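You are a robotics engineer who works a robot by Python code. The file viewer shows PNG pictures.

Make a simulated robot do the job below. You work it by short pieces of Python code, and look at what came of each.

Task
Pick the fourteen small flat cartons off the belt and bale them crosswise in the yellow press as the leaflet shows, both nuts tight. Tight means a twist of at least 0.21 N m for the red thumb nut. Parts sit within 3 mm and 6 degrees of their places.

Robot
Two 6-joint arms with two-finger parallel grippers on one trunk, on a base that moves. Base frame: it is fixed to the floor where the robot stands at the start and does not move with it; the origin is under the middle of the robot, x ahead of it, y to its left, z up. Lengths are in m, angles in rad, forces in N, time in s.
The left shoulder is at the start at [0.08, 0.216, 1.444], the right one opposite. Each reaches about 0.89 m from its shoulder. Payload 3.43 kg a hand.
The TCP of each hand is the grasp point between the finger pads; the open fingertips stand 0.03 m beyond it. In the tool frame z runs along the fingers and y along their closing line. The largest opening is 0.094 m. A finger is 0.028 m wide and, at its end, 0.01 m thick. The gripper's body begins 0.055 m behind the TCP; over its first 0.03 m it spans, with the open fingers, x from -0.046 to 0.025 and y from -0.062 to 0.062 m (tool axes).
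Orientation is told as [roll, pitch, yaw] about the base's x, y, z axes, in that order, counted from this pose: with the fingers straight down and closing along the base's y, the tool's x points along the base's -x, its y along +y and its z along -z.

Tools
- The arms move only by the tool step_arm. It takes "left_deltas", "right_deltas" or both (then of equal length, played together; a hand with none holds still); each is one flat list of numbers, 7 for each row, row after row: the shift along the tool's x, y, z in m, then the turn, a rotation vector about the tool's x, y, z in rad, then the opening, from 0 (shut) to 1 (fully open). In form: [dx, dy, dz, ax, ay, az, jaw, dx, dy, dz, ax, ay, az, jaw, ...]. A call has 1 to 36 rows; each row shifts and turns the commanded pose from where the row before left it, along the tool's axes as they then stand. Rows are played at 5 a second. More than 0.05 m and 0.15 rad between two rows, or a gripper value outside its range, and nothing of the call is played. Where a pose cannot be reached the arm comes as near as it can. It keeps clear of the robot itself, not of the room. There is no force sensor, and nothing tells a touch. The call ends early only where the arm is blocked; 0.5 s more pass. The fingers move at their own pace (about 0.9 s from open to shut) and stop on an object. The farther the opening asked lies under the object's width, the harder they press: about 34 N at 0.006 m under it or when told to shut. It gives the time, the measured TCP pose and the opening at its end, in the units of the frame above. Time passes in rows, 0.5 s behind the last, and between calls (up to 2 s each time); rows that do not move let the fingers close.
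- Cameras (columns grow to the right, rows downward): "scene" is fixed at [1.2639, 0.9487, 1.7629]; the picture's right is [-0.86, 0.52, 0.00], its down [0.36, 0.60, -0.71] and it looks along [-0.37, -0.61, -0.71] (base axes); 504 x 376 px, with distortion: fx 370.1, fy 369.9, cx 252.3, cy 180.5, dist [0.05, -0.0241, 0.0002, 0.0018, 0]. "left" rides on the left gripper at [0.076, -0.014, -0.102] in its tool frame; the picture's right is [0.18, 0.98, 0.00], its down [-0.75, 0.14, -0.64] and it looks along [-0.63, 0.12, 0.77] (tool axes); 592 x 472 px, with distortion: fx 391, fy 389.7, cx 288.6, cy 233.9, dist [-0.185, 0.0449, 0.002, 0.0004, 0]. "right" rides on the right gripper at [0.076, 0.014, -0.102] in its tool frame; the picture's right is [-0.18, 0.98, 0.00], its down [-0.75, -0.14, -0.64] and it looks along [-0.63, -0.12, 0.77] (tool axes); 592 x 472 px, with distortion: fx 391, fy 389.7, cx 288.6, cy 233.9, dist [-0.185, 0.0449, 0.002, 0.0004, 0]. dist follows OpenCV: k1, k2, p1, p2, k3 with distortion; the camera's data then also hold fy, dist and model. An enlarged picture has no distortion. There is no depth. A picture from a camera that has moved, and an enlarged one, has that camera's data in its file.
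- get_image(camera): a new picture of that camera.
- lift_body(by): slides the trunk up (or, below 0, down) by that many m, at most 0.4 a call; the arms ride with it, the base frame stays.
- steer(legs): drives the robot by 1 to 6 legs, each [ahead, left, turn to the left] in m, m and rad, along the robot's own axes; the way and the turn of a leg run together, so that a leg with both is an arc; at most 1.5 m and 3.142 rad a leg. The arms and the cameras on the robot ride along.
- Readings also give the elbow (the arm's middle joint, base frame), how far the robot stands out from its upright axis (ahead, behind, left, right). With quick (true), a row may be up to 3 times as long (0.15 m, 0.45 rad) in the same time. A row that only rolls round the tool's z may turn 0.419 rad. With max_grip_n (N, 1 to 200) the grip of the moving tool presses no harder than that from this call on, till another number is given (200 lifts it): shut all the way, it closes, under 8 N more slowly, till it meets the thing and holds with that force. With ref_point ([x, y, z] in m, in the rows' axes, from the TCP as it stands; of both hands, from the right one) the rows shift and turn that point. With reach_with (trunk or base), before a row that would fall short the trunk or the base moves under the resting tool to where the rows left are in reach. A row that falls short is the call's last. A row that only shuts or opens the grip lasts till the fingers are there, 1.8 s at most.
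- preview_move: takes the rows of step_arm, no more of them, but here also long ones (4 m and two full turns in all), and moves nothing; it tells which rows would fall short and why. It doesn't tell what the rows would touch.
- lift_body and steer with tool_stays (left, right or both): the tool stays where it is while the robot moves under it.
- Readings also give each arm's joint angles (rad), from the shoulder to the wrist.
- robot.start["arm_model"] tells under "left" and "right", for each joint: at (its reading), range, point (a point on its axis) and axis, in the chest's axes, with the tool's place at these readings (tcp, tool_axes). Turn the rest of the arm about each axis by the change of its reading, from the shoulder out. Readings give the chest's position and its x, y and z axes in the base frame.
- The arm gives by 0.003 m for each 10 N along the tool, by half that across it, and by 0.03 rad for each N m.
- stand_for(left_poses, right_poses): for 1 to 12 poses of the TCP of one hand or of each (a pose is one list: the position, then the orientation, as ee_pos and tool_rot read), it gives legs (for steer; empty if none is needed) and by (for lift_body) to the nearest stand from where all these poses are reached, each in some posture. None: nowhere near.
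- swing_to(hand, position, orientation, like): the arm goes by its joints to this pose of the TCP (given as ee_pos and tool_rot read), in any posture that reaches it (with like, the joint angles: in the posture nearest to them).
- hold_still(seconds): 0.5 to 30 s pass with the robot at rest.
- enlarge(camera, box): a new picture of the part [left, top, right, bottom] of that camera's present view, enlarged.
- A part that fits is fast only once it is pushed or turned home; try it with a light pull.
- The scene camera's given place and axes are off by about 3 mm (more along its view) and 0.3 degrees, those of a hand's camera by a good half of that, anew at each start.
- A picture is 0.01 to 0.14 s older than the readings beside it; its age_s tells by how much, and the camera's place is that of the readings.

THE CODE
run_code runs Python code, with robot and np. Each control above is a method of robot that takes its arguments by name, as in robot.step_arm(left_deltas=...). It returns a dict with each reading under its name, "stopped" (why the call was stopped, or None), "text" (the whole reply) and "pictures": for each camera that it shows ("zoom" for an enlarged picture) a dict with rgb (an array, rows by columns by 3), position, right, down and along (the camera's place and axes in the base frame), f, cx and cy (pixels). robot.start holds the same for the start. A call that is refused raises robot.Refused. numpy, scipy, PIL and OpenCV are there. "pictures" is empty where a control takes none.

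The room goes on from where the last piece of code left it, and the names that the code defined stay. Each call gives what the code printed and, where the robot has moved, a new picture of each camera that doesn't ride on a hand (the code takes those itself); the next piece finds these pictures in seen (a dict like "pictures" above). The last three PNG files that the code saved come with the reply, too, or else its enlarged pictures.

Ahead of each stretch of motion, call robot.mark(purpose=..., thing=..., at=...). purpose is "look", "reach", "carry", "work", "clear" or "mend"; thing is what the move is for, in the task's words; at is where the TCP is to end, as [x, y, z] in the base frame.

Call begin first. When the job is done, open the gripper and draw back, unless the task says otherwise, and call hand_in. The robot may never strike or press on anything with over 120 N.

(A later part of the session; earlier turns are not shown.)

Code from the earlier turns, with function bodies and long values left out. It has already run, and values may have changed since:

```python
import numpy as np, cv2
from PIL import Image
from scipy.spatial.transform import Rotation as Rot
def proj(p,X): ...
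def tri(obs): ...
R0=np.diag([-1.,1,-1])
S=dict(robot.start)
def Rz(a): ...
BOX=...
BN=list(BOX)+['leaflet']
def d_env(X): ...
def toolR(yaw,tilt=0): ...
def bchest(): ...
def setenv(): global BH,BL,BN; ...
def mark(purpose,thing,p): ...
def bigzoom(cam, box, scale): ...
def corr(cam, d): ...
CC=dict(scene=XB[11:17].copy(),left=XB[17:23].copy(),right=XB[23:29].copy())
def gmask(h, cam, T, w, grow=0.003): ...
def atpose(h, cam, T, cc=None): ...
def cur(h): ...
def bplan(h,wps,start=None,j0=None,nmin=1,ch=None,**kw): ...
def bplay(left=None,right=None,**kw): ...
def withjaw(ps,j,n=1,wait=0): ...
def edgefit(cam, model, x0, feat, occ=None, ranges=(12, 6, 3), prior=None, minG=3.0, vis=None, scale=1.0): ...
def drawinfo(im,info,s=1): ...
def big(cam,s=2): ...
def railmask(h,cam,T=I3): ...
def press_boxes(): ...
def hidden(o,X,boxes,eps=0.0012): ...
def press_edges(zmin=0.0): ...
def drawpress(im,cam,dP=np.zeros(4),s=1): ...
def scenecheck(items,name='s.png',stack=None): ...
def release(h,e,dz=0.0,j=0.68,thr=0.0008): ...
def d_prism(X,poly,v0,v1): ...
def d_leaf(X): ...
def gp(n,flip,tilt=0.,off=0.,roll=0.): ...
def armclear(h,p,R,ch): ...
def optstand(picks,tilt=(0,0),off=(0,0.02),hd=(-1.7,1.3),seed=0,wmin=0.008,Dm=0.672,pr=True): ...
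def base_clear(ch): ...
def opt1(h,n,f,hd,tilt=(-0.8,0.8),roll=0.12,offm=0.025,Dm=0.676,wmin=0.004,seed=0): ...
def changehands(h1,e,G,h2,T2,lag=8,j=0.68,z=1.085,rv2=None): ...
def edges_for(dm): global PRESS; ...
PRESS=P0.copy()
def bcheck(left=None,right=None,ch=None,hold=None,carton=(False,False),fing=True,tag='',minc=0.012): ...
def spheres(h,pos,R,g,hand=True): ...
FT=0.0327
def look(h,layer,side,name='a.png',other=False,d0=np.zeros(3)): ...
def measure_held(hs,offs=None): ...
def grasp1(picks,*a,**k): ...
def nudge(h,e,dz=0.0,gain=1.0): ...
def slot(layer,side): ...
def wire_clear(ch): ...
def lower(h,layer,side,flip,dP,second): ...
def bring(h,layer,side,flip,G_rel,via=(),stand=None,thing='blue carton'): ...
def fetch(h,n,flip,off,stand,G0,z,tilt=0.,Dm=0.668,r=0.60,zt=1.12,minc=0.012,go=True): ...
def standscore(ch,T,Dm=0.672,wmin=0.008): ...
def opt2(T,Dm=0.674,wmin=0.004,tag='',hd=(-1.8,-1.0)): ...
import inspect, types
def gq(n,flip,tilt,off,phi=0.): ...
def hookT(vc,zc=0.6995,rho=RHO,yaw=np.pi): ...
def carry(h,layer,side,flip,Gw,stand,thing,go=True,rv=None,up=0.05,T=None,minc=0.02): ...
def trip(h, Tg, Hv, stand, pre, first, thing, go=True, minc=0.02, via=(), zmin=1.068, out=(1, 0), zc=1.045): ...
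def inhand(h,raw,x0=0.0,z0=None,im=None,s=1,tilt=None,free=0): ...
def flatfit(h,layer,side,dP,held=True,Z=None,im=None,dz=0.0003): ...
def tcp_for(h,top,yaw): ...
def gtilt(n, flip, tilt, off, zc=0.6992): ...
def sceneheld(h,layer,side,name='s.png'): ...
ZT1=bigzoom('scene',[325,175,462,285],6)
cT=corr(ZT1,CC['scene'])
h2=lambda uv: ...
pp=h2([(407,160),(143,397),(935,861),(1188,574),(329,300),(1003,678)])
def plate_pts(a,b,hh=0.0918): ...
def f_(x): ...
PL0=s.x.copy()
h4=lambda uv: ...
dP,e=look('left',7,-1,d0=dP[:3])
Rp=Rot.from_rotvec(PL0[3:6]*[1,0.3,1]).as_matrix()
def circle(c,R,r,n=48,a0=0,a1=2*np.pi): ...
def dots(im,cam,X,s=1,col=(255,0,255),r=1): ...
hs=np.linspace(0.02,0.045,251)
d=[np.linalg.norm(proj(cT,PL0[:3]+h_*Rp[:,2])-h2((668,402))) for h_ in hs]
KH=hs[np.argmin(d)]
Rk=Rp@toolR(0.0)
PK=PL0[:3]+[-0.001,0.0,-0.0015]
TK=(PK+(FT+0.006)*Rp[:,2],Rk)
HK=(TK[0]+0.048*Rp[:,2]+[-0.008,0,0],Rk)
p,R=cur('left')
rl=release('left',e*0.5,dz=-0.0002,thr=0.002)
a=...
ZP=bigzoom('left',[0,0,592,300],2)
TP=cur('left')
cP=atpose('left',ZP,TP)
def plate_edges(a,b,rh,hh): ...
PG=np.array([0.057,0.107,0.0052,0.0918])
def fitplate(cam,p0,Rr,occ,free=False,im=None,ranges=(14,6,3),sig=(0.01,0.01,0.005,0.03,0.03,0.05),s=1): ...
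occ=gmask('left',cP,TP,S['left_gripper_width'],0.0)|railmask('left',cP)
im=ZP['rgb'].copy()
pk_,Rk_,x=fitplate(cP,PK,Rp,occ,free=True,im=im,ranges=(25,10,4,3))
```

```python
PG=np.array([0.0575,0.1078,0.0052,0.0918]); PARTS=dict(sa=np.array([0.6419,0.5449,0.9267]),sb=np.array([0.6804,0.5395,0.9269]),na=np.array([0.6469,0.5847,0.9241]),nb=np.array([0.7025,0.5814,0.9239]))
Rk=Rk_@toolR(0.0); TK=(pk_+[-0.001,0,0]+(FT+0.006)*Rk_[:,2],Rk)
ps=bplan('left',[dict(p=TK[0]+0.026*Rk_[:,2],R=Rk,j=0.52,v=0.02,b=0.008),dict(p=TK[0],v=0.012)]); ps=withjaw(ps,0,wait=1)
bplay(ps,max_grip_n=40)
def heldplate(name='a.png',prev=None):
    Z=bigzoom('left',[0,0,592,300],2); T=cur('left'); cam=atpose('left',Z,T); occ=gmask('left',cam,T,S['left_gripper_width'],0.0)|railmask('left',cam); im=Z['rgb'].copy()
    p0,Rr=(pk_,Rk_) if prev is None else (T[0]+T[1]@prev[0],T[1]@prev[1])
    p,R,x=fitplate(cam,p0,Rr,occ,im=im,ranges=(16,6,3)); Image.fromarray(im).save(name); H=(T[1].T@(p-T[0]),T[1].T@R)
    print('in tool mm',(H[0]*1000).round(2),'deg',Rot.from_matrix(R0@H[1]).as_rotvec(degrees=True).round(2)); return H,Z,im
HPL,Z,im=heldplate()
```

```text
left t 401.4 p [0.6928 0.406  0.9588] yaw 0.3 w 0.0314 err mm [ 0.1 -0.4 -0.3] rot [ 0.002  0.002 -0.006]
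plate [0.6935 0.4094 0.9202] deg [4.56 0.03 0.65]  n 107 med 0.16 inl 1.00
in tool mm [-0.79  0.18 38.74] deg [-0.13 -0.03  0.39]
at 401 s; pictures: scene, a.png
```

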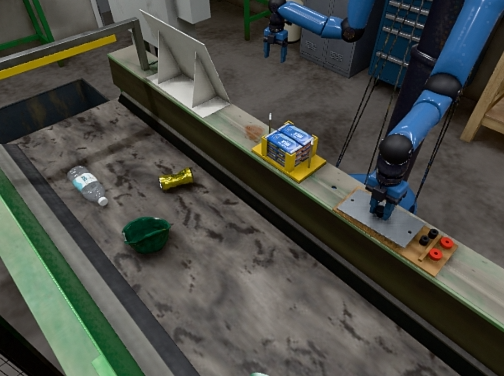

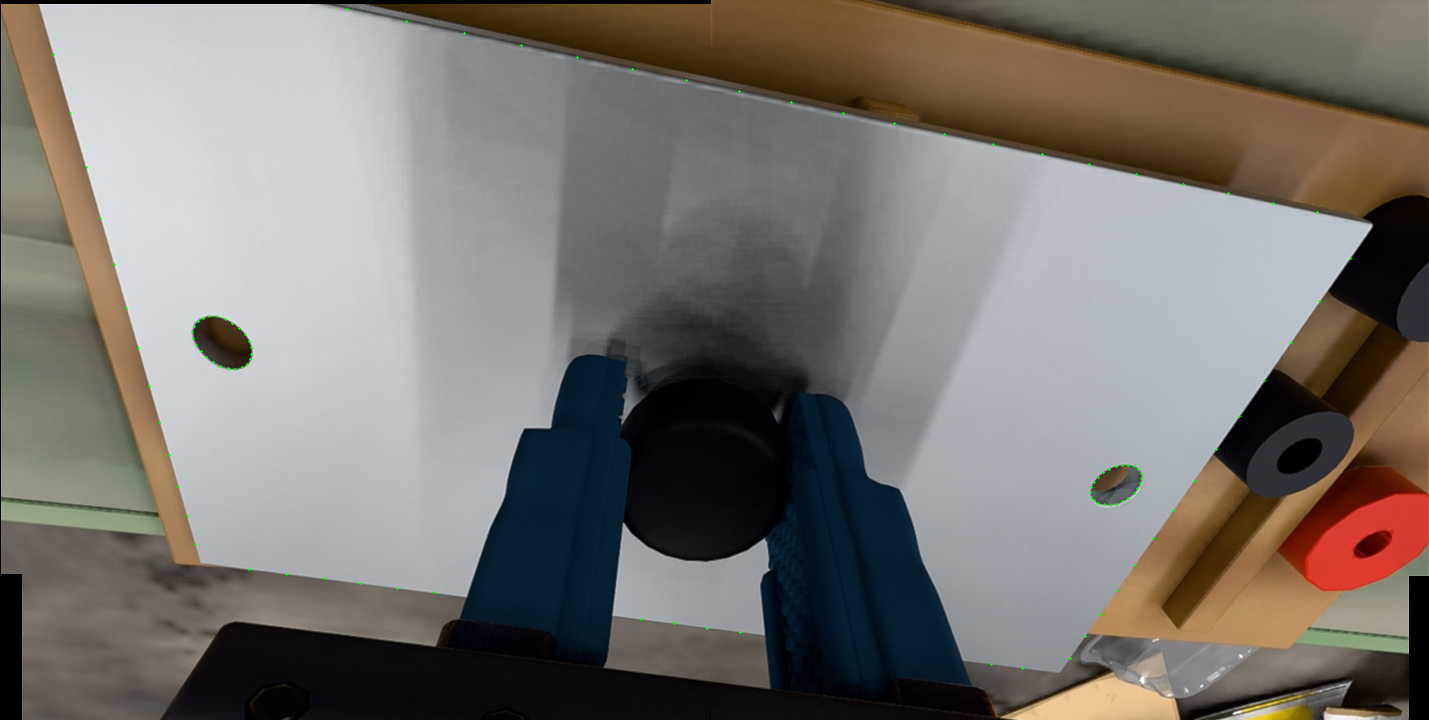

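```python
RTOP=1.037; PT=0.006
def plateT(ztop,d=(0.0003,0.0003),yaw=None):
    Rw=Rz(PRESS[3]-0.001 if yaw is None else yaw); R=Rw@HPL[1].T; return np.array([PRESS[0]+d[0],PRESS[1]+d[1],ztop])-R@HPL[0],R
T=plateT(RTOP+PT+0.005); p,R=cur('left'); print(T[0])
ps=bplan('left',[dict(p=p+[0.0,-0.002,0.03],v=0.018,b=0.015),dict(p=[0.705,0.37,1.09],R=T[1],v=0.035,b=0.03),dict(p=[0.70,0.26,1.103],v=0.035,b=0.04),dict(p=[*T[0][:2],1.103],v=0.035,b=0.008),dict(p=T[0],v=0.008)])
for p_,R_,j_ in ps: print(p_.round(3),end=' ')
if bcheck(ps):
    mark('carry','press plate',plateT(0.9884+PT)[0]); bplay(ps); HPL,Z,im=heldplate(prev=HPL)
    Zs=bigzoom('scene',[240,85,340,186],6); Image.fromarray(big(Zs)).save('s.png')
```

```text
[0.6755 0.0381 1.0867]
[0.693 0.405 0.97 ] [0.693 0.403 0.987] [0.695 0.397 1.011] [0.699 0.386 1.042] [0.709 0.374 1.071] [0.723 0.347 1.081] [0.725 0.313 1.083] [0.726 0.28  1.085] [0.724 0.247 1.087] [0.72  0.213 1.088] [0.715 0.18  1.089] [0.708 0.147 1.09 ] [0.7   0.115 1.093] [0.691 0.083 1.096] [0.682 0.053 1.1  ] [0.676 0.039 1.1  ] [0.676 0.038 1.094] [0.676 0.038 1.087]  left rows 18 clear -0.014 knob/42 D 0.579 q1 -0.34..0.35 q2max 0.58 q6min -1.98 q7 -0.15..0.54 
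 right rows 1 clear 0.313 ledge/42 D 0.470 q1 0.96..0.96 q2max -0.01 q6min -1.84 q7 -1.40..-1.40 
 arm to arm 0.291 NOT OK
at 401 s; pictures: none, as the robot has not moved
```

```python
print(S['trunk travel left (down, up)']); BOX.pop('knob',None); BOX['tray']=([0.62,0.53,0.9],[0.765,0.615,0.928]); setenv()
ps=bplan('left',[dict(p=p+[0.0,-0.002,0.03],v=0.018,b=0.015),dict(p=[0.755,0.34,1.085],R=T[1],v=0.04,b=0.05),dict(p=[0.765,0.17,1.104],v=0.04,b=0.07),dict(p=[*T[0][:2],1.103],v=0.035,b=0.008),dict(p=T[0],v=0.008)])
RODS=[PRESS[:3]+Rz(PRESS[3])@[0,s_*PRESS[9],0] for s_ in(-1,1)]
def gap(p_,R_):
    c=p_+R_@HPL[0]; Rr=R_@HPL[1]; out=[]
    for r0 in RODS:
        q=Rr.T@(np.r_[r0[:2],RTOP]-c); out.append(np.linalg.norm([max(abs(q[0])-PG[0]-0.004,0),max(abs(q[1])-PG[1]-0.004,0),max(-q[2]-PT,0)]))
    return min(out)
print([round(gap(p_,R_)*1000) for p_,R_,j_ in ps])
if bcheck(ps) and min(gap(p_,R_) for p_,R_,j_ in ps[:-3])>0.015:
    mark('carry','press plate',plateT(0.9884+PT)[0]); bplay(ps); HPL,Z,im=heldplate(prev=HPL)
    Zs=bigzoom('scene',[240,85,340,186],6); Image.fromarray(big(Zs)).save('s.png')
```

```text
[-0.831, 0.009]
[157, 156, 147, 131, 111, 81, 48, 27, 29, 26, 22, 22, 22, 21, 19, 12, 5]
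 left rows 17 clear 0.038 ledge/42 D 0.588 q1 -0.34..0.35 q2max 0.64 q6min -1.97 q7 -0.15..0.54 
 right rows 1 clear 0.313 ledge/42 D 0.470 q1 0.96..0.96 q2max -0.01 q6min -1.84 q7 -1.40..-1.40 
 arm to arm 0.291 OK
left t 405.8 p [0.6769 0.0383 1.0881] yaw -0.6 w 0.0314 err mm [1.3 0.3 1.3] rot [-0.001  0.     0.002]
plate [0.6776 0.0386 1.0493] deg [-0.11 -0.05 -0.29]  n 107 med 0.15 inl 1.00
in tool mm [-0.8   0.23 38.77] deg [-0.19 -0.1   0.35]
at 406 s; pictures: scene, a.png, s.png
```

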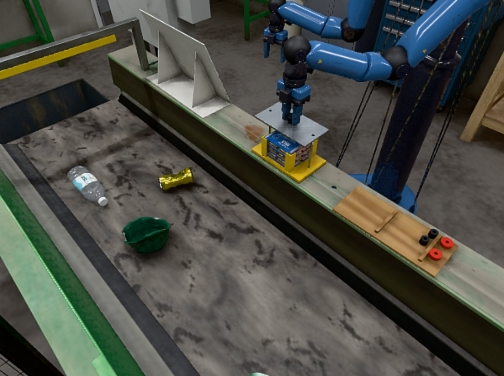

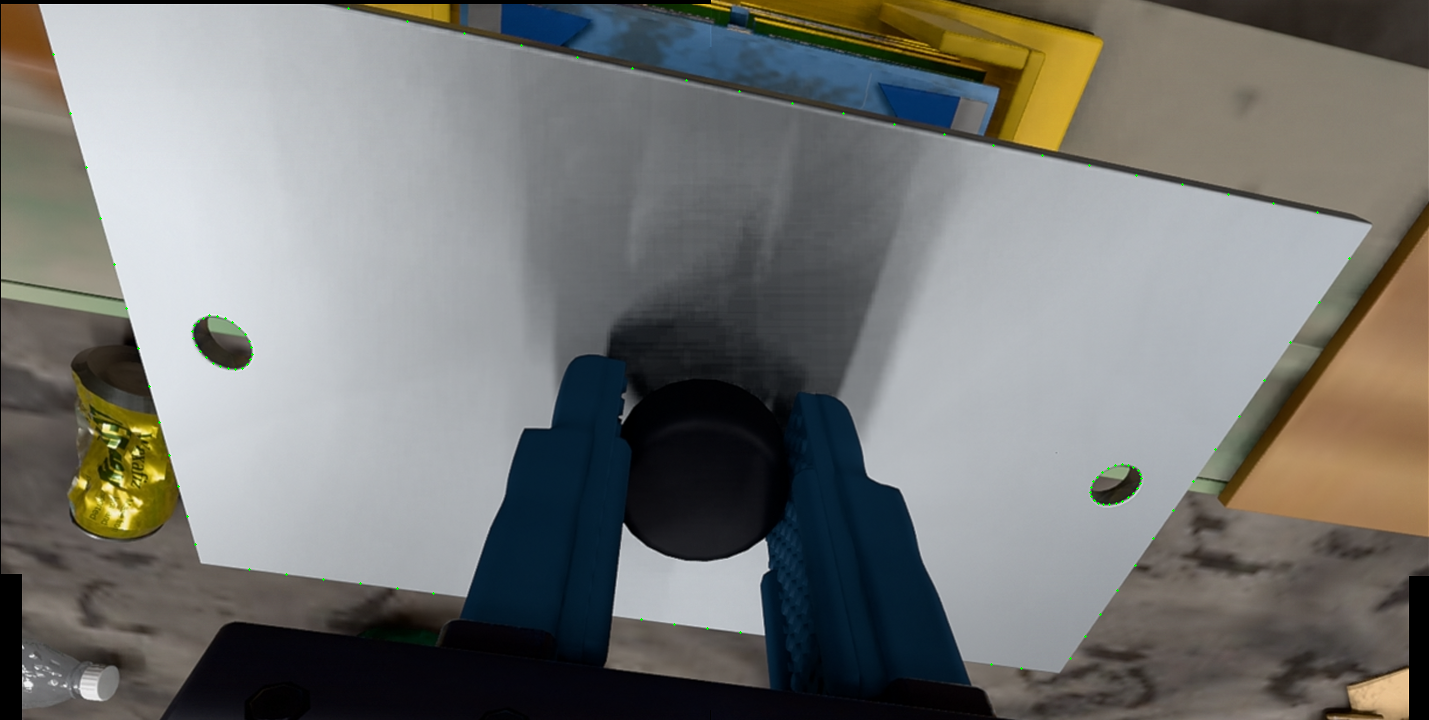

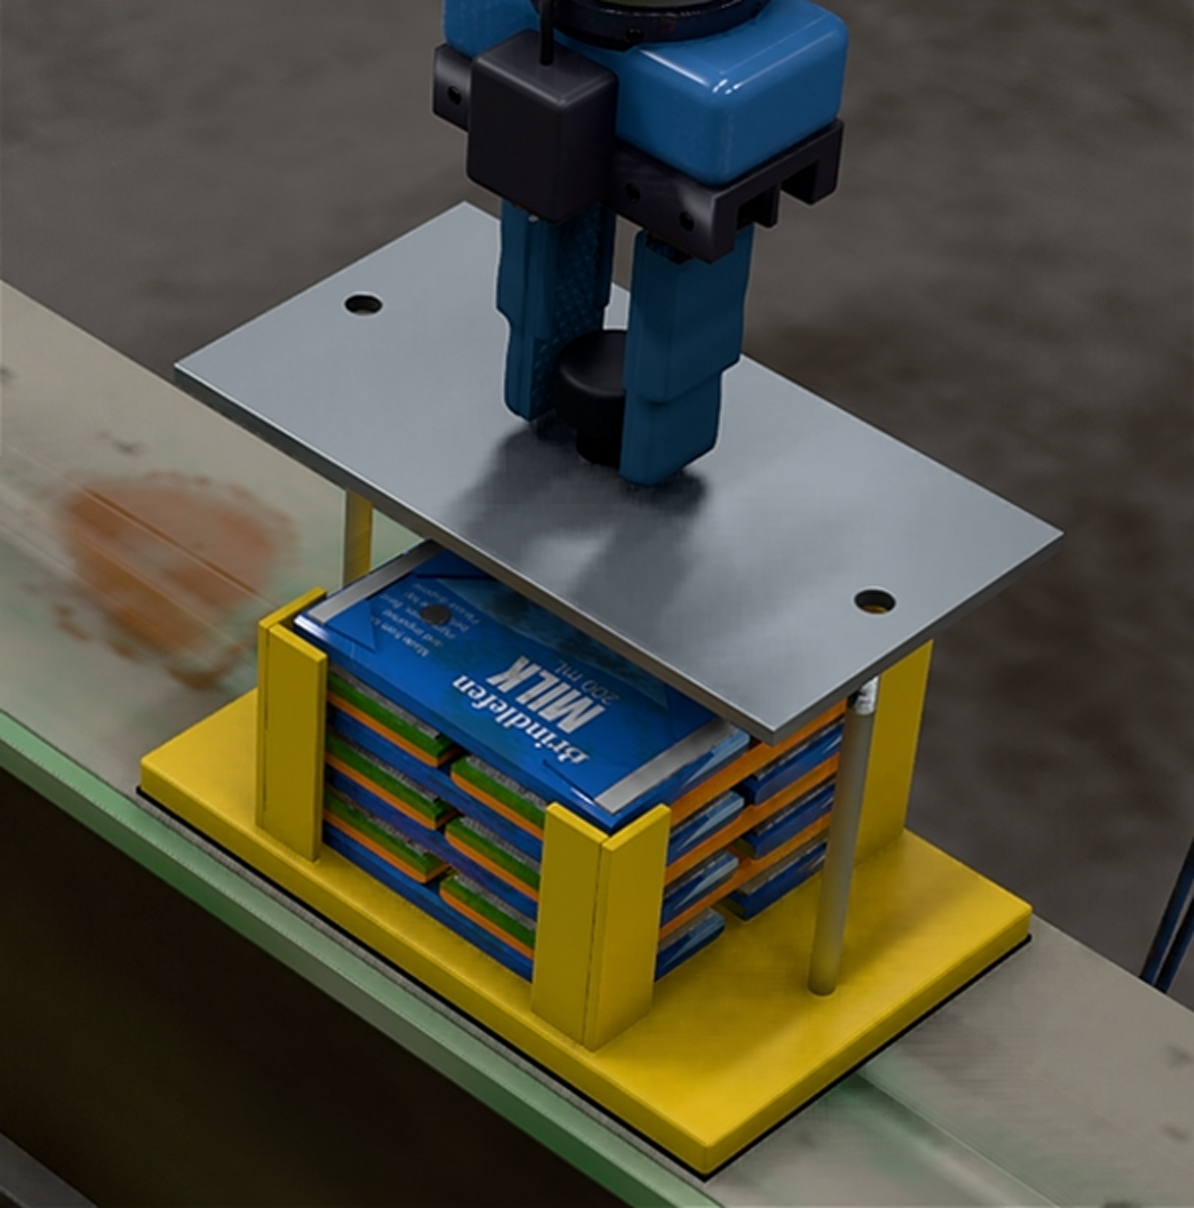

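```python
def platemask(cam,p,R,grow=0.002):
    X=np.array([p+R@[a*(PG[0]+grow),b*(PG[1]+grow),z] for a in(-1,1) for b in(-1,1) for z in(0.001,-PT-0.001)]); m=np.zeros(cam['rgb'].shape[:2],np.uint8)
    cv2.fillConvexPoly(m,cv2.convexHull(proj(cam,X).astype(np.int32)),1); return m
def pressfit2(cam,occ,stack,d0=np.zeros(3),sig=(0.005,0.005,0.001,0.002),im=None,s=1,ranges=(8,4,2)):
    Ps,Ts=press_edges(); Bx=press_boxes(); Bx.append((np.array([-0.06,-0.06,0]),np.array([0.06,0.06,stack]))); Rp_=Rz(PRESS[3]); v_=~hidden(Rp_.T@(cam['position']-PRESS[:3]-d0),Ps,Bx); Ps,Ts=Ps[v_],Ts[v_]
    def model(x): R=Rz(PRESS[3]+x[3]); return PRESS[:3]+d0+x[:3]+Ps@R.T,Ts@R.T,None
    x,info=edgefit(cam,model,np.zeros(4),cam['rgb'].astype(np.float32),occ,ranges,prior=lambda y:y/np.array(sig),scale=max(1,cam['f']/391/1.5),minG=2.0); x[:3]+=d0
    if im is not None: drawpress(im,cam,x,s); drawinfo(im,info,s)
    print('press off mm',(x[:3]*1000).round(1),'deg %.2f'%np.degrees(x[3]),'n',info['n'],'med %.2f inl %.2f'%(info['med'],info['inl'])); return x
def platevsrods():
    global HPL
    HPL,Z,im=heldplate(prev=HPL); T=cur('left'); cam=atpose('left',Z,T); p,R=T[0]+T[1]@HPL[0],T[1]@HPL[1]
    occ=gmask('left',cam,T,S['left_gripper_width'],0.0)|railmask('left',cam)|platemask(cam,p,R)
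    x=pressfit2(cam,occ,0.077,im=im); Image.fromarray(im).save('a.png'); print('hand: plate - press mm',((p-PRESS[:3]-x[:3])*1000).round(1))
    Zs=bigzoom('scene',[240,85,340,186],6); ims=big(Zs); cs=corr(Zs,CC['scene']); dS=np.array([0.001,-0.0007,0])
    def model(y):
        X,Tn,In=plate_edges(*PG); Rr=Rz(y[2])@R; return p+dS+[y[0],y[1],0]+X@Rr.T,Tn@Rr.T,None
    gm=np.zeros(Zs['rgb'].shape[:2],np.uint8); cv2.fillConvexPoly(gm,cv2.convexHull(proj(cs,np.array([T[0]+dS+T[1]@[a*0.018,b*0.036,z] for a in(-1,1) for b in(-1,1) for z in(0.035,-0.12)])).astype(np.int32)),1)
    y,info=edgefit(cs,model,np.zeros(3),Zs['rgb'].astype(np.float32),gm,(7,4,2),scale=1); drawinfo(ims,info,2)
    for s_,r0 in zip((-1,1),RODS):
        dots(ims,cs,np.array([np.r_[r0[:2],z]+dS for z in np.arange(0.915,p[2]+0.0005,0.003)]),2); dots(ims,cs,circle(np.r_[r0[:2],p[2]]+dS,np.eye(3),0.004,16)[0],2,(0,255,255))
    Image.fromarray(ims).save('s.png'); print('scene: plate - press mm',((p+[y[0],y[1],0]-PRESS[:3])*1000).round(1),'yaw deg %.2f'%np.degrees(y[2]+np.arctan2(R[1,0],R[0,0])-PRESS[3]),info['n'],'%.2f'%info['med'])
platevsrods()
```

```text
plate [0.6776 0.0386 1.0493] deg [-0.11 -0.05 -0.29]  n 107 med 0.14 inl 1.00
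in tool mm [-0.8   0.23 38.77] deg [-0.19 -0.1   0.35]
press off mm [ 0.  -0.4 -0.2] deg -0.00 n 54 med 0.33 inl 0.81
hand: plate - press mm [  1.6   1.  138.1]
scene: plate - press mm [  2.2   0.7 137.9] yaw deg 0.43 111 0.32
at 406 s; pictures: a.png, s.png
```

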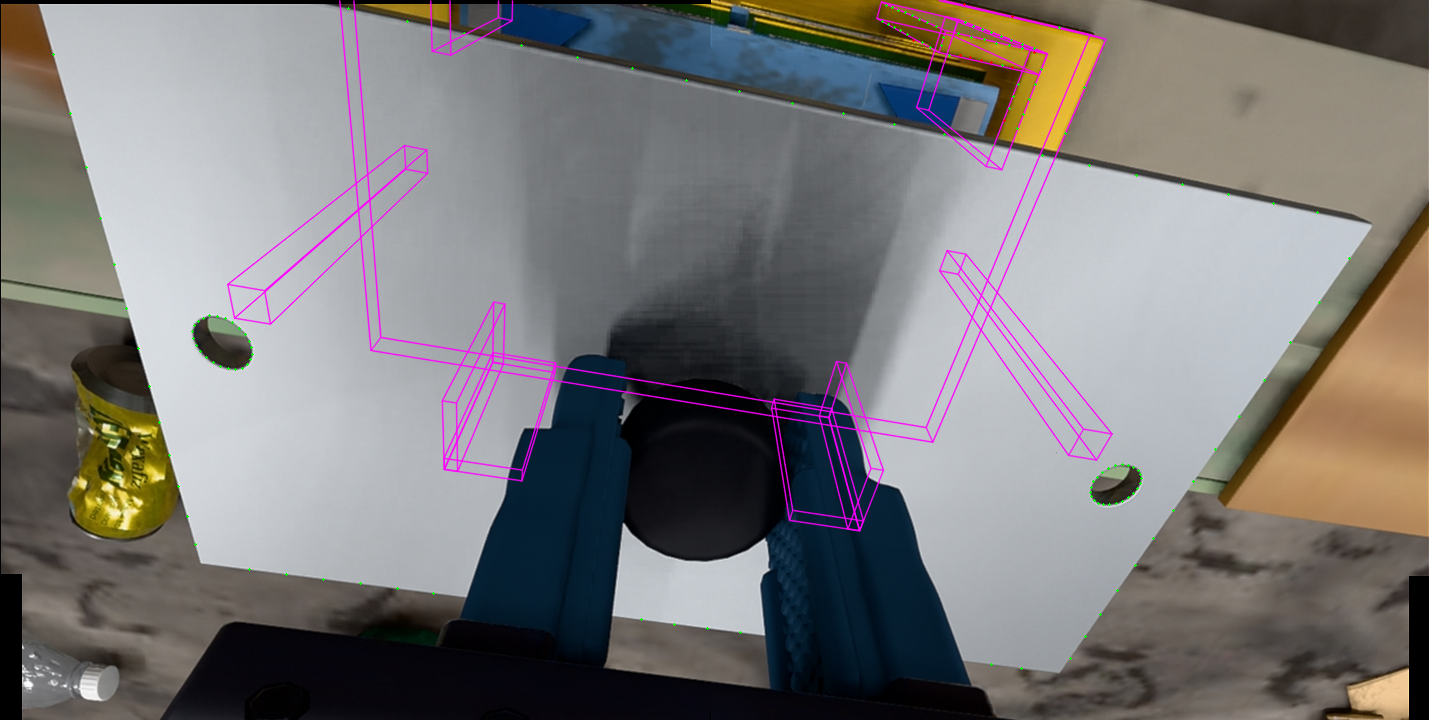

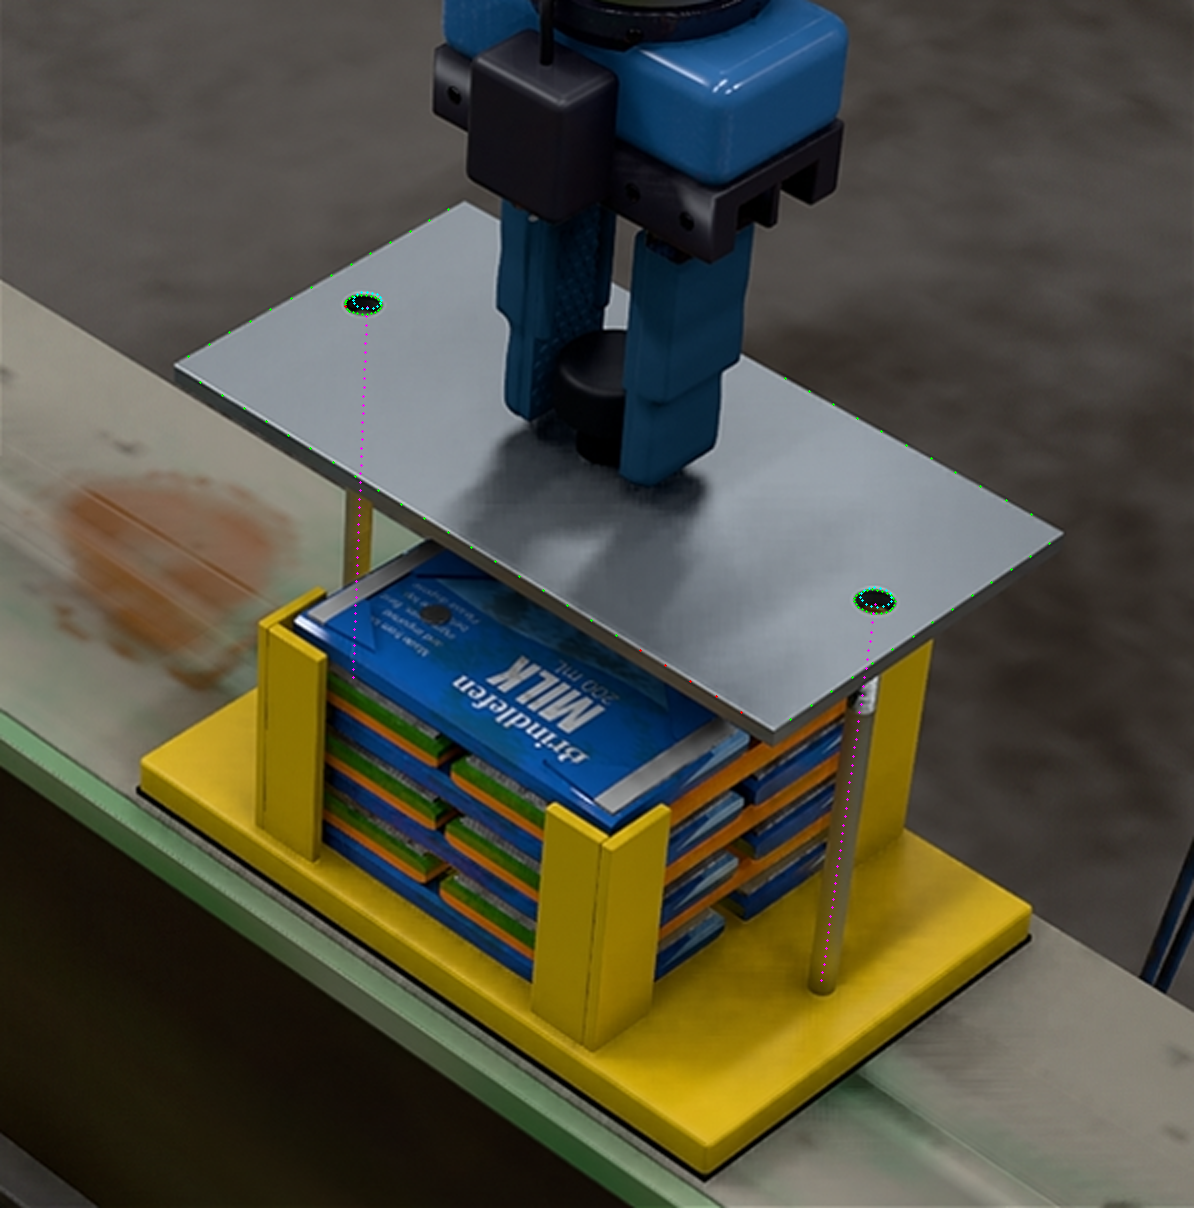

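```python
p,R=cur('left'); Rn=Rz(-0.003)@R; d=np.array([-0.0016,-0.0007,0])
ps=[(p+d+[0,0,-0.001],Rn,0.0)]+[(p+d+[0,0,-z],Rn,0.0) for z in(0.0025,0.005,0.0075,0.010,0.0125)]
bplay(ps); platevsrods()
```

```text
left t 407.5 p [0.6754 0.0379 1.0739] yaw -0.6 w 0.0314 err mm [ 0.2  0.3 -1.6] rot [0.    0.001 0.004]
plate [0.6762 0.0383 1.0352] deg [-0.12  0.05 -0.24]  n 107 med 0.19 inl 1.00
in tool mm [-0.81  0.26 38.76] deg [-0.21 -0.06  0.34]
press off mm [ 0.2 -0.9 -0.6] deg -0.00 n 51 med 0.41 inl 0.71
hand: plate - press mm [ -0.    1.1 124.4]
scene: plate - press mm [ -0.6   0.  123.8] yaw deg 0.40 111 0.28
at 407 s; pictures: scene, a.png, s.png
```

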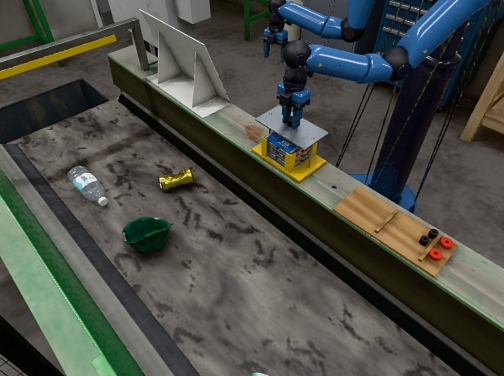

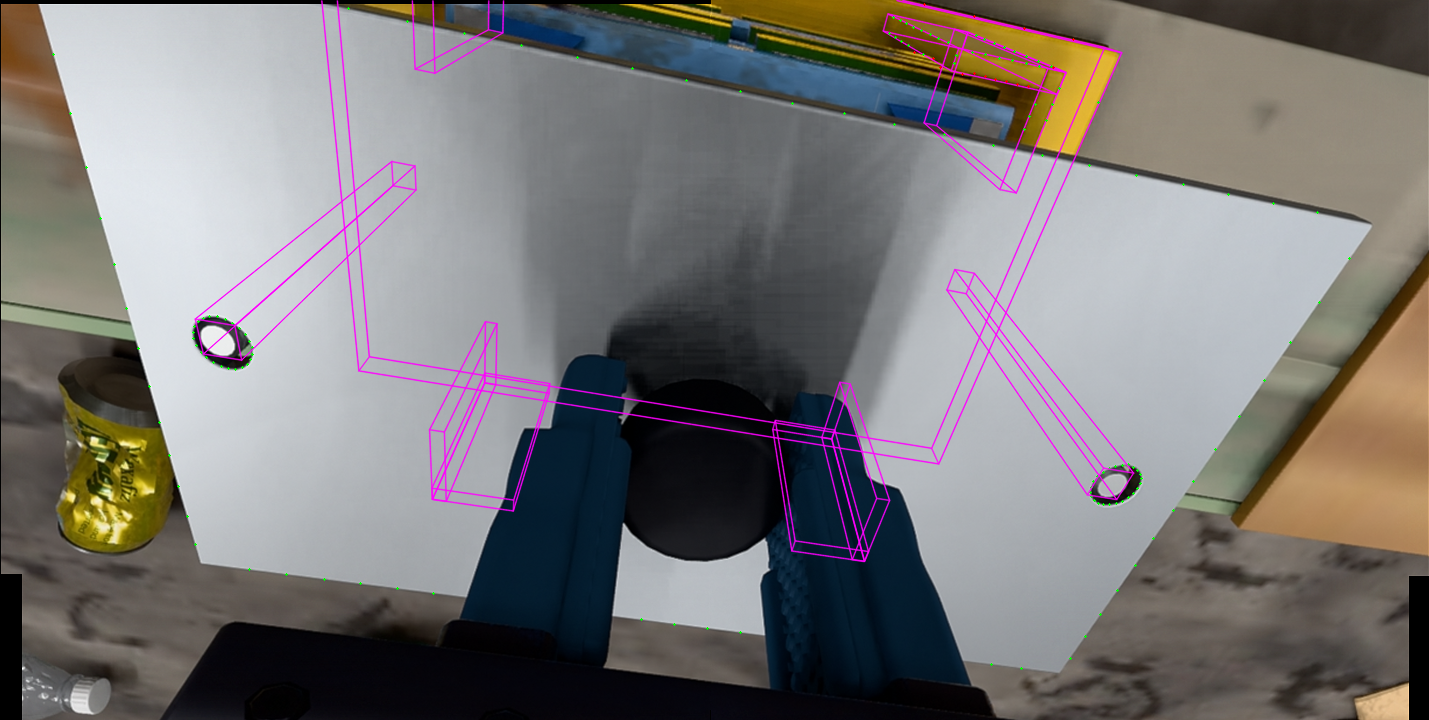

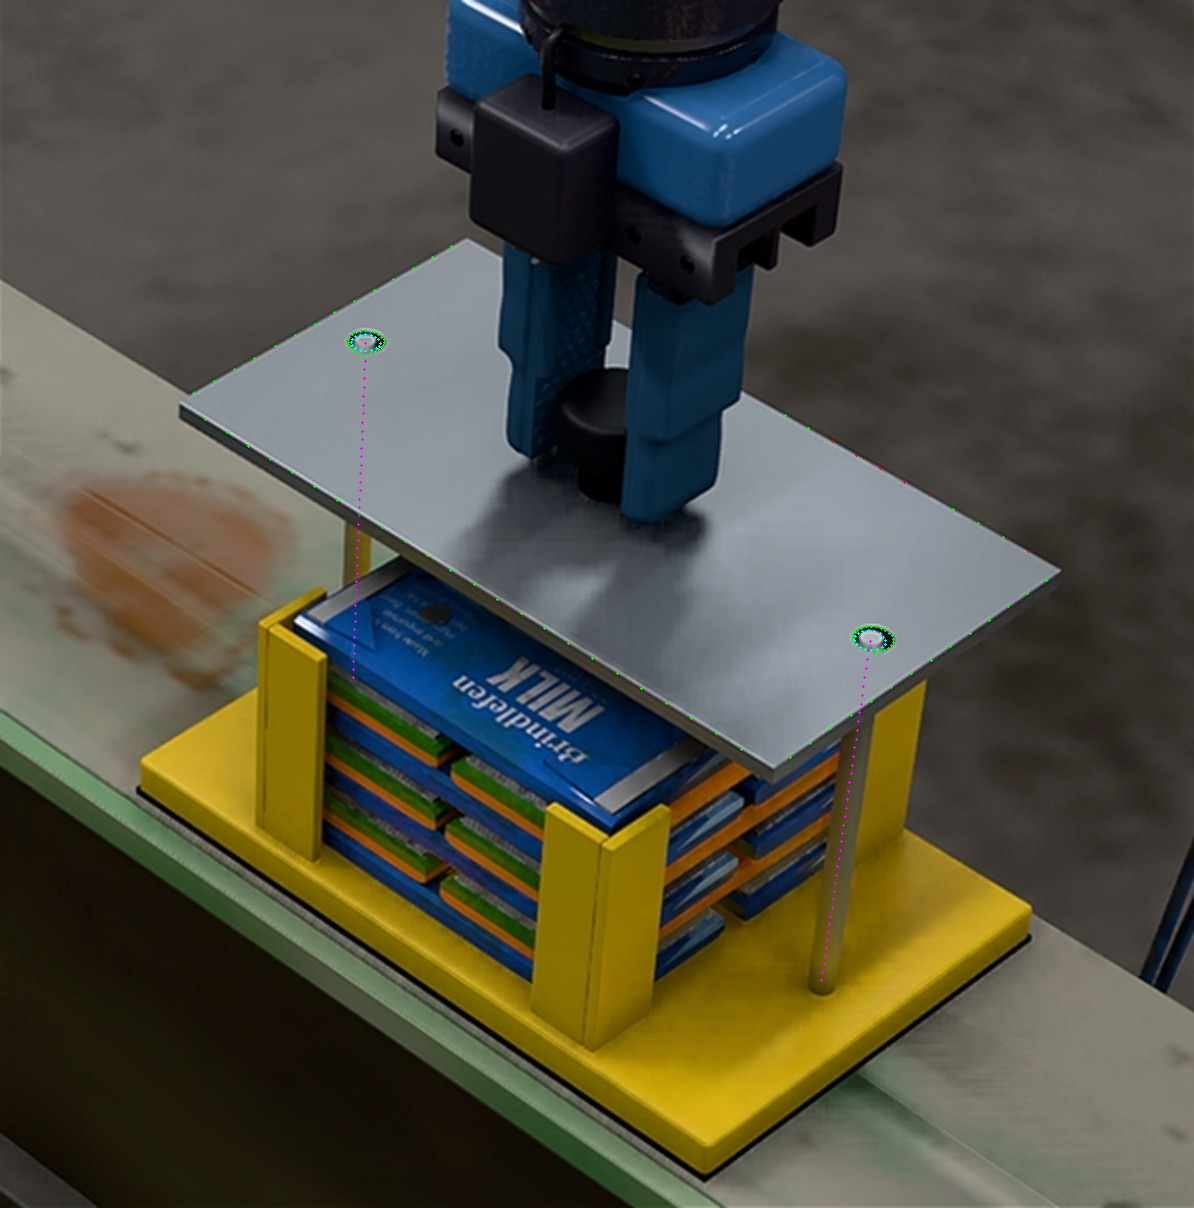

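```python
p,R=cur('left'); ps=bplan('left',[dict(p=p+[0,-0.0005,-0.033],v=0.010,b=0),dict(p=p+[0,-0.0005,-0.0415],v=0.003)]); bplay(ps); HPL,Z,im=heldplate(prev=HPL)
Zs=bigzoom('scene',[240,85,340,186],6); Image.fromarray(big(Zs)).save('s.png'); ZPL=Z; TPL=cur('left')
```

```text
left t 409.1 p [0.6765 0.0379 1.0339] yaw -0.7 w 0.0314 err mm [1.  0.5 1.4] rot [-0.001 -0.001 -0.003]
plate [0.6772 0.0382 0.9951] deg [-0.16  0.01 -0.41]  n 93 med 0.13 inl 0.94
in tool mm [-0.8   0.28 38.73] deg [-0.22 -0.05  0.33]
at 409 s; pictures: scene, a.png, s.png
```

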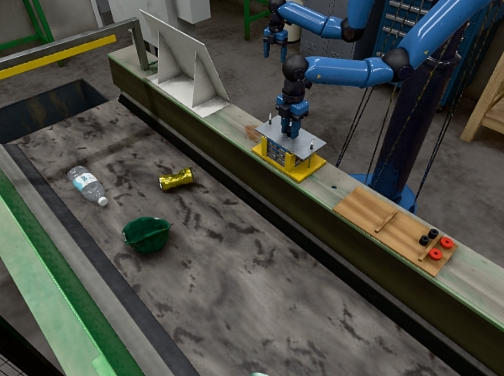

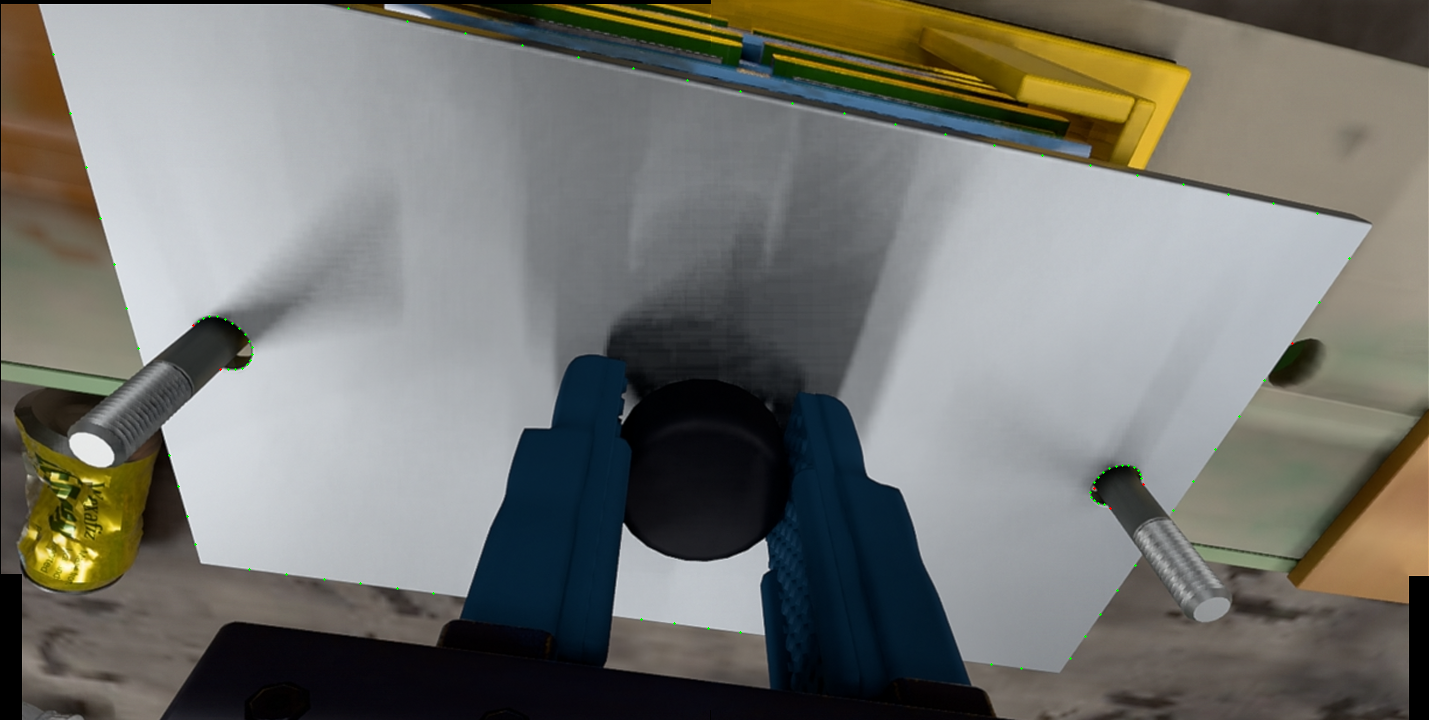

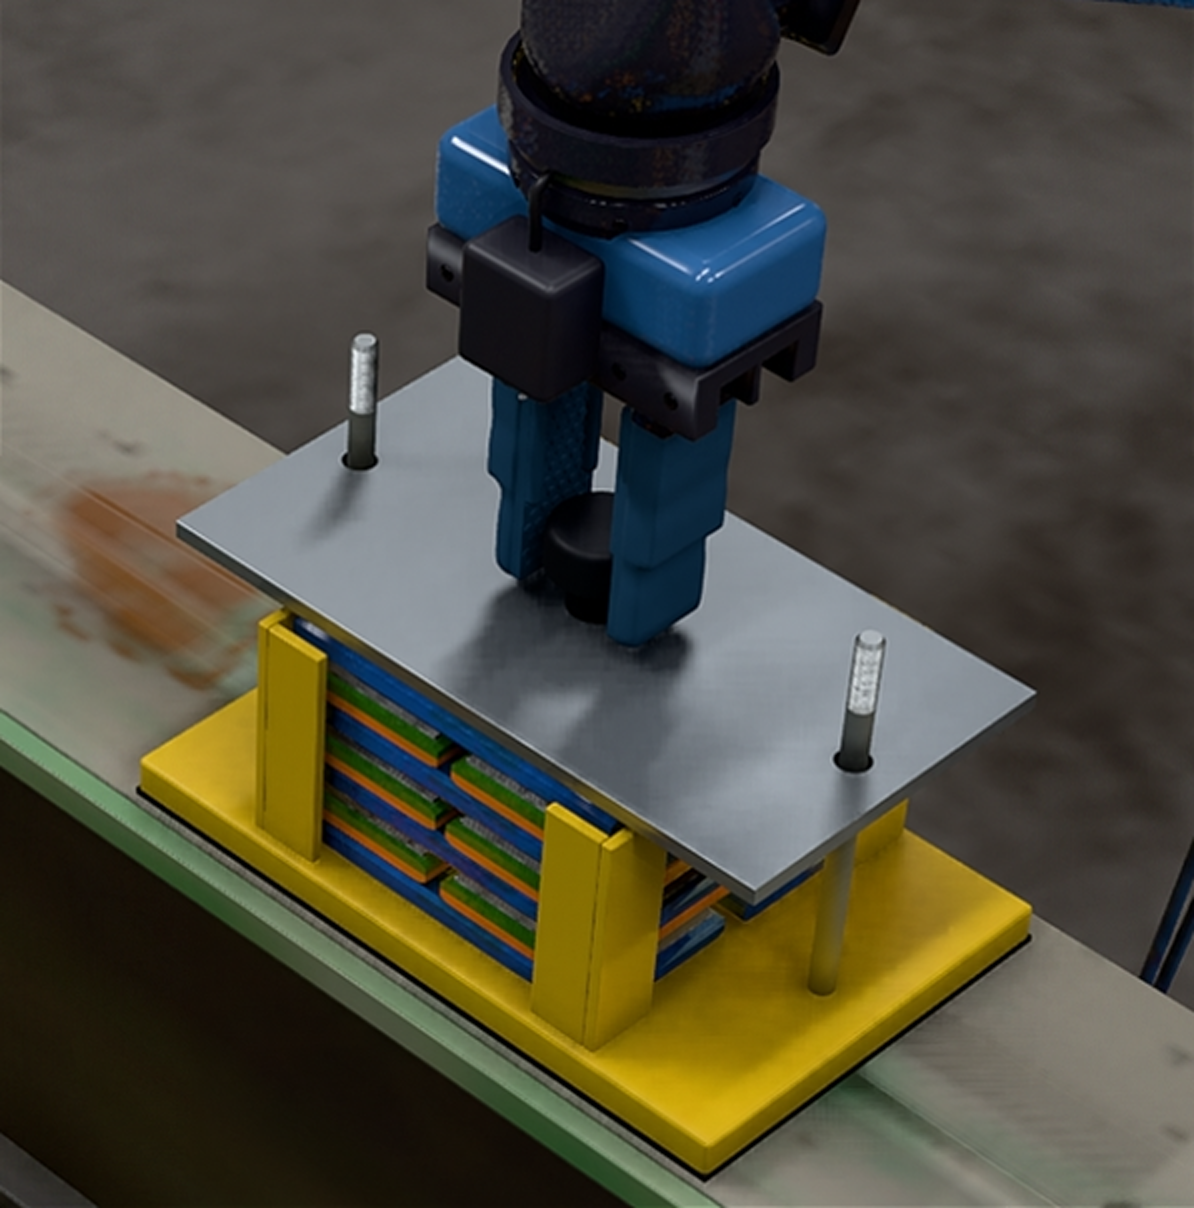

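```python
cs=corr(Zs,CC['scene']); cl=atpose('left',ZPL,TPL)
for us,uh in(((366,341),(92,449)),((871,637),(1212,609))): print('tip',tri([(cs,h2(us)),(cl,np.array(uh,float))]))
print(RODS)
for k,(a_,b_) in dict(sa=((1277,233),(1252,166)),).items(): pass
def fitring(cam,c,r,feat,occ=None,pol=1,free=(0,1),ranges=(8,4,2),im=None,s=1,a0=0,a1=2*np.pi,R=np.eye(3)):
    def model(x):
        X,Tn,In=circle(c+[x[0],x[1],0],R,r+x[2],40,a0,a1); return X,Tn,(None if pol==0 else In*pol)
    x,info=edgefit(cam,model,np.zeros(3),feat,occ,ranges,scale=1,minG=1.0)
    if im is not None: drawinfo(im,info,s)
    return c+[x[0],x[1],0],r+x[2],info
ZT2=bigzoom('scene',[400,212,462,268],6); c2=corr(ZT2,CC['scene']); im=big(ZT2,3) if 's' in inspect.signature(big).parameters else big(ZT2); sc_=im.shape[0]/ZT2['rgb'].shape[0]
F=ZT2['rgb'].astype(np.float32)
for k in PARTS:
    ro=0.0118 if k[0]=='s' else 0.0172
    a=fitring(c2,PARTS[k],ro,F,pol=0,im=im,s=sc_,ranges=(4,2)); b=fitring(c2,PARTS[k],0.0048,F,pol=0,im=im,s=sc_,ranges=(4,2)); print(k,a[0].round(4),'R %.4f'%a[1],b[0].round(4),'r %.4f'%b[1])
    for z in(0.907,): dots(im,c2,circle(np.r_[PARTS[k][:2],z],np.eye(3),ro,40)[0],sc_,(0,255,255))
Image.fromarray(im).save('s.png')
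def fingerclear(k,yaw,half,present):
    c=PARTS[k][:2]; y=np.array([-np.sin(yaw),np.cos(yaw)]); x=np.array([np.cos(yaw),np.sin(yaw)]); m=9
    for o in present:
        if o==k: continue
        d=PARTS[o][:2]-c; ro=0.012 if o[0]=='s' else 0.0178
        for s_ in(-1,1):
            q=np.array([abs(d@x)-0.014,abs(d@y*s_-half-0.005)-0.005]); m=min(m,np.linalg.norm(np.maximum(q,0))-ro)
    return m
for k,pres in(('sb',PARTS),('sa',PARTS),('sa',['na','nb']),('sb',['na','nb']),('nb',['na']),):
    print(k,list(pres),{a:round(fingerclear(k,np.radians(a),(0.012 if k[0]=='s' else 0.0178)+0.003,pres)*1000,1) for a in range(-90,90,15)})
```

```text
tip (array([ 0.676 , -0.0546,  1.0352]), [array([0.1, 0.2]), array([-0.8,  0.2])])
tip (array([0.6768, 0.1291, 1.0359]), [array([ 0.3, -0. ]), array([-1.1,  0.3])])
[array([ 0.6755, -0.0538,  0.9114]), array([0.6765, 0.1298, 0.9114])]
sa [0.6417 0.5448 0.9267] R 0.0109 [0.6417 0.5448 0.9267] r 0.0046
sb [0.6803 0.5395 0.9269] R 0.0109 [0.6804 0.5395 0.9269] r 0.0046
na [0.6466 0.5846 0.9241] R 0.0156 [0.6466 0.5847 0.9241] r 0.0043
nb [0.7022 0.5815 0.9239] R 0.0156 [0.7022 0.5815 0.9239] r 0.0043
sb ['sa', 'sb', 'na', 'nb'] {-90: np.float64(1.5), -75: np.float64(-1.1), -60: np.float64(-0.6), -45: np.float64(2.5), -30: np.float64(4.5), -15: np.float64(3.4), 0: np.float64(0.9), 15: np.float64(2.8), 30: np.float64(4.6), 45: np.float64(-0.8), 60: np.float64(-0.9), 75: np.float64(1.6)}
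sa ['sa', 'sb', 'na', 'nb'] {-90: np.float64(1.5), -75: np.float64(-1.1), -60: np.float64(-0.6), -45: np.float64(-5.3), -30: np.float64(-5.7), -15: np.float64(-3.1), 0: np.float64(-3.0), 15: np.float64(-5.6), 30: np.float64(-5.4), 45: np.float64(-0.8), 60: np.float64(-0.9), 75: np.float64(1.6)}
sa ['na', 'nb'] {-90: np.float64(9.9), -75: np.float64(5.3), -60: np.float64(0.2), -45: np.float64(-5.3), -30: np.float64(-5.7), -15: np.float64(-3.1), 0: np.float64(-3.0), 15: np.float64(-5.6), 30: np.float64(-5.4), 45: np.float64(-0.1), 60: np.float64(5.2), 75: np.float64(9.6)}
sb ['na', 'nb'] {-90: np.float64(10.1), -75: np.float64(4.2), -60: np.float64(1.0), -45: np.float64(2.5), -30: np.float64(4.5), -15: np.float64(3.4), 0: np.float64(0.9), 15: np.float64(2.8), 30: np.float64(8.3), 45: np.float64(12.8), 60: np.float64(10.1), 75: np.float64(10.6)}
nb ['na'] {-90: np.float64(7.0), -75: np.float64(4.5), -60: np.float64(5.1), -45: np.float64(10.5), -30: np.float64(18.0), -15: np.float64(23.9), 0: np.float64(27.3), 15: np.float64(21.2), 30: np.float64(14.7), 45: np.float64(7.6), 60: np.float64(4.1), 75: np.float64(6.0)}
at 409 s; pictures: s.png
```

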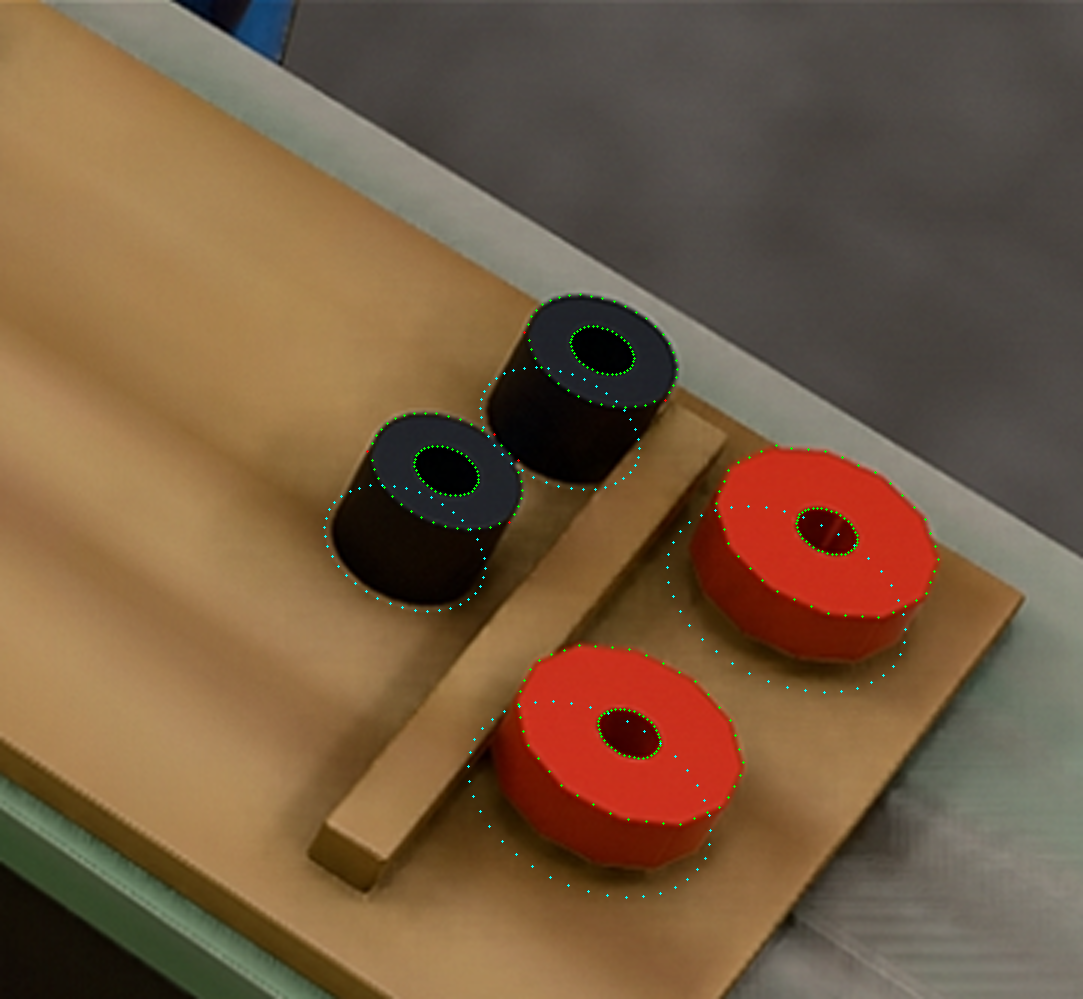

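```python
BOX['plate']=([0.6185,-0.07,0.9],[0.7345,0.146,0.996]); BOX['knob']=([0.660,0.022,0.9],[0.693,0.054,1.024]); BOX['tray']=([0.62,0.53,0.9],[0.765,0.615,0.928]); setenv()
RODT=[np.array([0.676,-0.0546,1.0355]),np.array([0.6768,0.1291,1.0355])]
def partT(k,yaw,ztip): return np.r_[PARTS[k][:2],ztip+FT],toolR(yaw)
def clearance(ps,h='left',skip=()):
    out=(9,); ch=bchest(); idx=[i for i,n in enumerate(BN) if n not in skip]
    for i,(p,R,j) in enumerate(ps):
        w=j*0.047; X=np.array([[x,s_*(w+t),z] for s_ in(-1,1) for x in(-0.014,0,0.014) for t,z in((0,FT),(0.01,FT),(0.015,0.015),(0.02,-0.02))]); d=d_env(p+X@R.T)[:,idx]
        if d.min()<out[0]: out=(round(d.min(),4),BN[idx[d.min(0).argmin()]],i)
    return out
p,R=cur('left'); TG=partT('sb',np.radians(-30),0.917); HG=TG[0]+[0,0,0.022]
a=[(p,R,0.48)]; b=bplan('left',[dict(p=p+[0,0,0.03],v=0.018,b=0.01),dict(p=[0.73,0.10,1.082],b=0.04),dict(p=[0.725,0.24,1.065],b=0.05),dict(p=HG+[0.003,-0.02,0.02],R=TG[1],j=0.33,b=0.02),dict(p=HG,v=0.015)],j0=0.48)
print(clearance(b[:12],skip=('plate','press','knob')),clearance(b[3:]))
bcheck(b,fing=False)
mark('clear','press plate',p+[0,0,0.03]); bplay(a); mark('reach','black sleeve',TG[0]); bplay(b)
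ZG=bigzoom('left',[130,20,450,290],3); Image.fromarray(ZG['rgb']).save('a.png')
```

```text
(np.float64(0.0279), 'rod2', 3) (np.float64(0.011), 'tray', 13)
 left rows 17 clear 0.074 knob/32 D 0.604 q1 -0.34..0.66 q2max 0.60 q6min -1.92 q7 -0.97..0.54 
 right rows 1 clear 0.317 ledge/27 D 0.469 q1 0.96..0.96 q2max -0.02 q6min -1.84 q7 -1.40..-1.40 
 arm to arm 0.291 OK
left t 409.9 p [0.677  0.0381 1.0336] yaw -0.7 w 0.0451 err mm [ 0.5  0.2 -0.2] rot [0.    0.    0.001]
left t 414.0 p [0.6793 0.5397 0.9703] yaw -30.2 w 0.0313 err mm [-1.1  0.2 -1.4] rot [ 0.     0.004 -0.004]
at 414 s; pictures: scene, a.png
```

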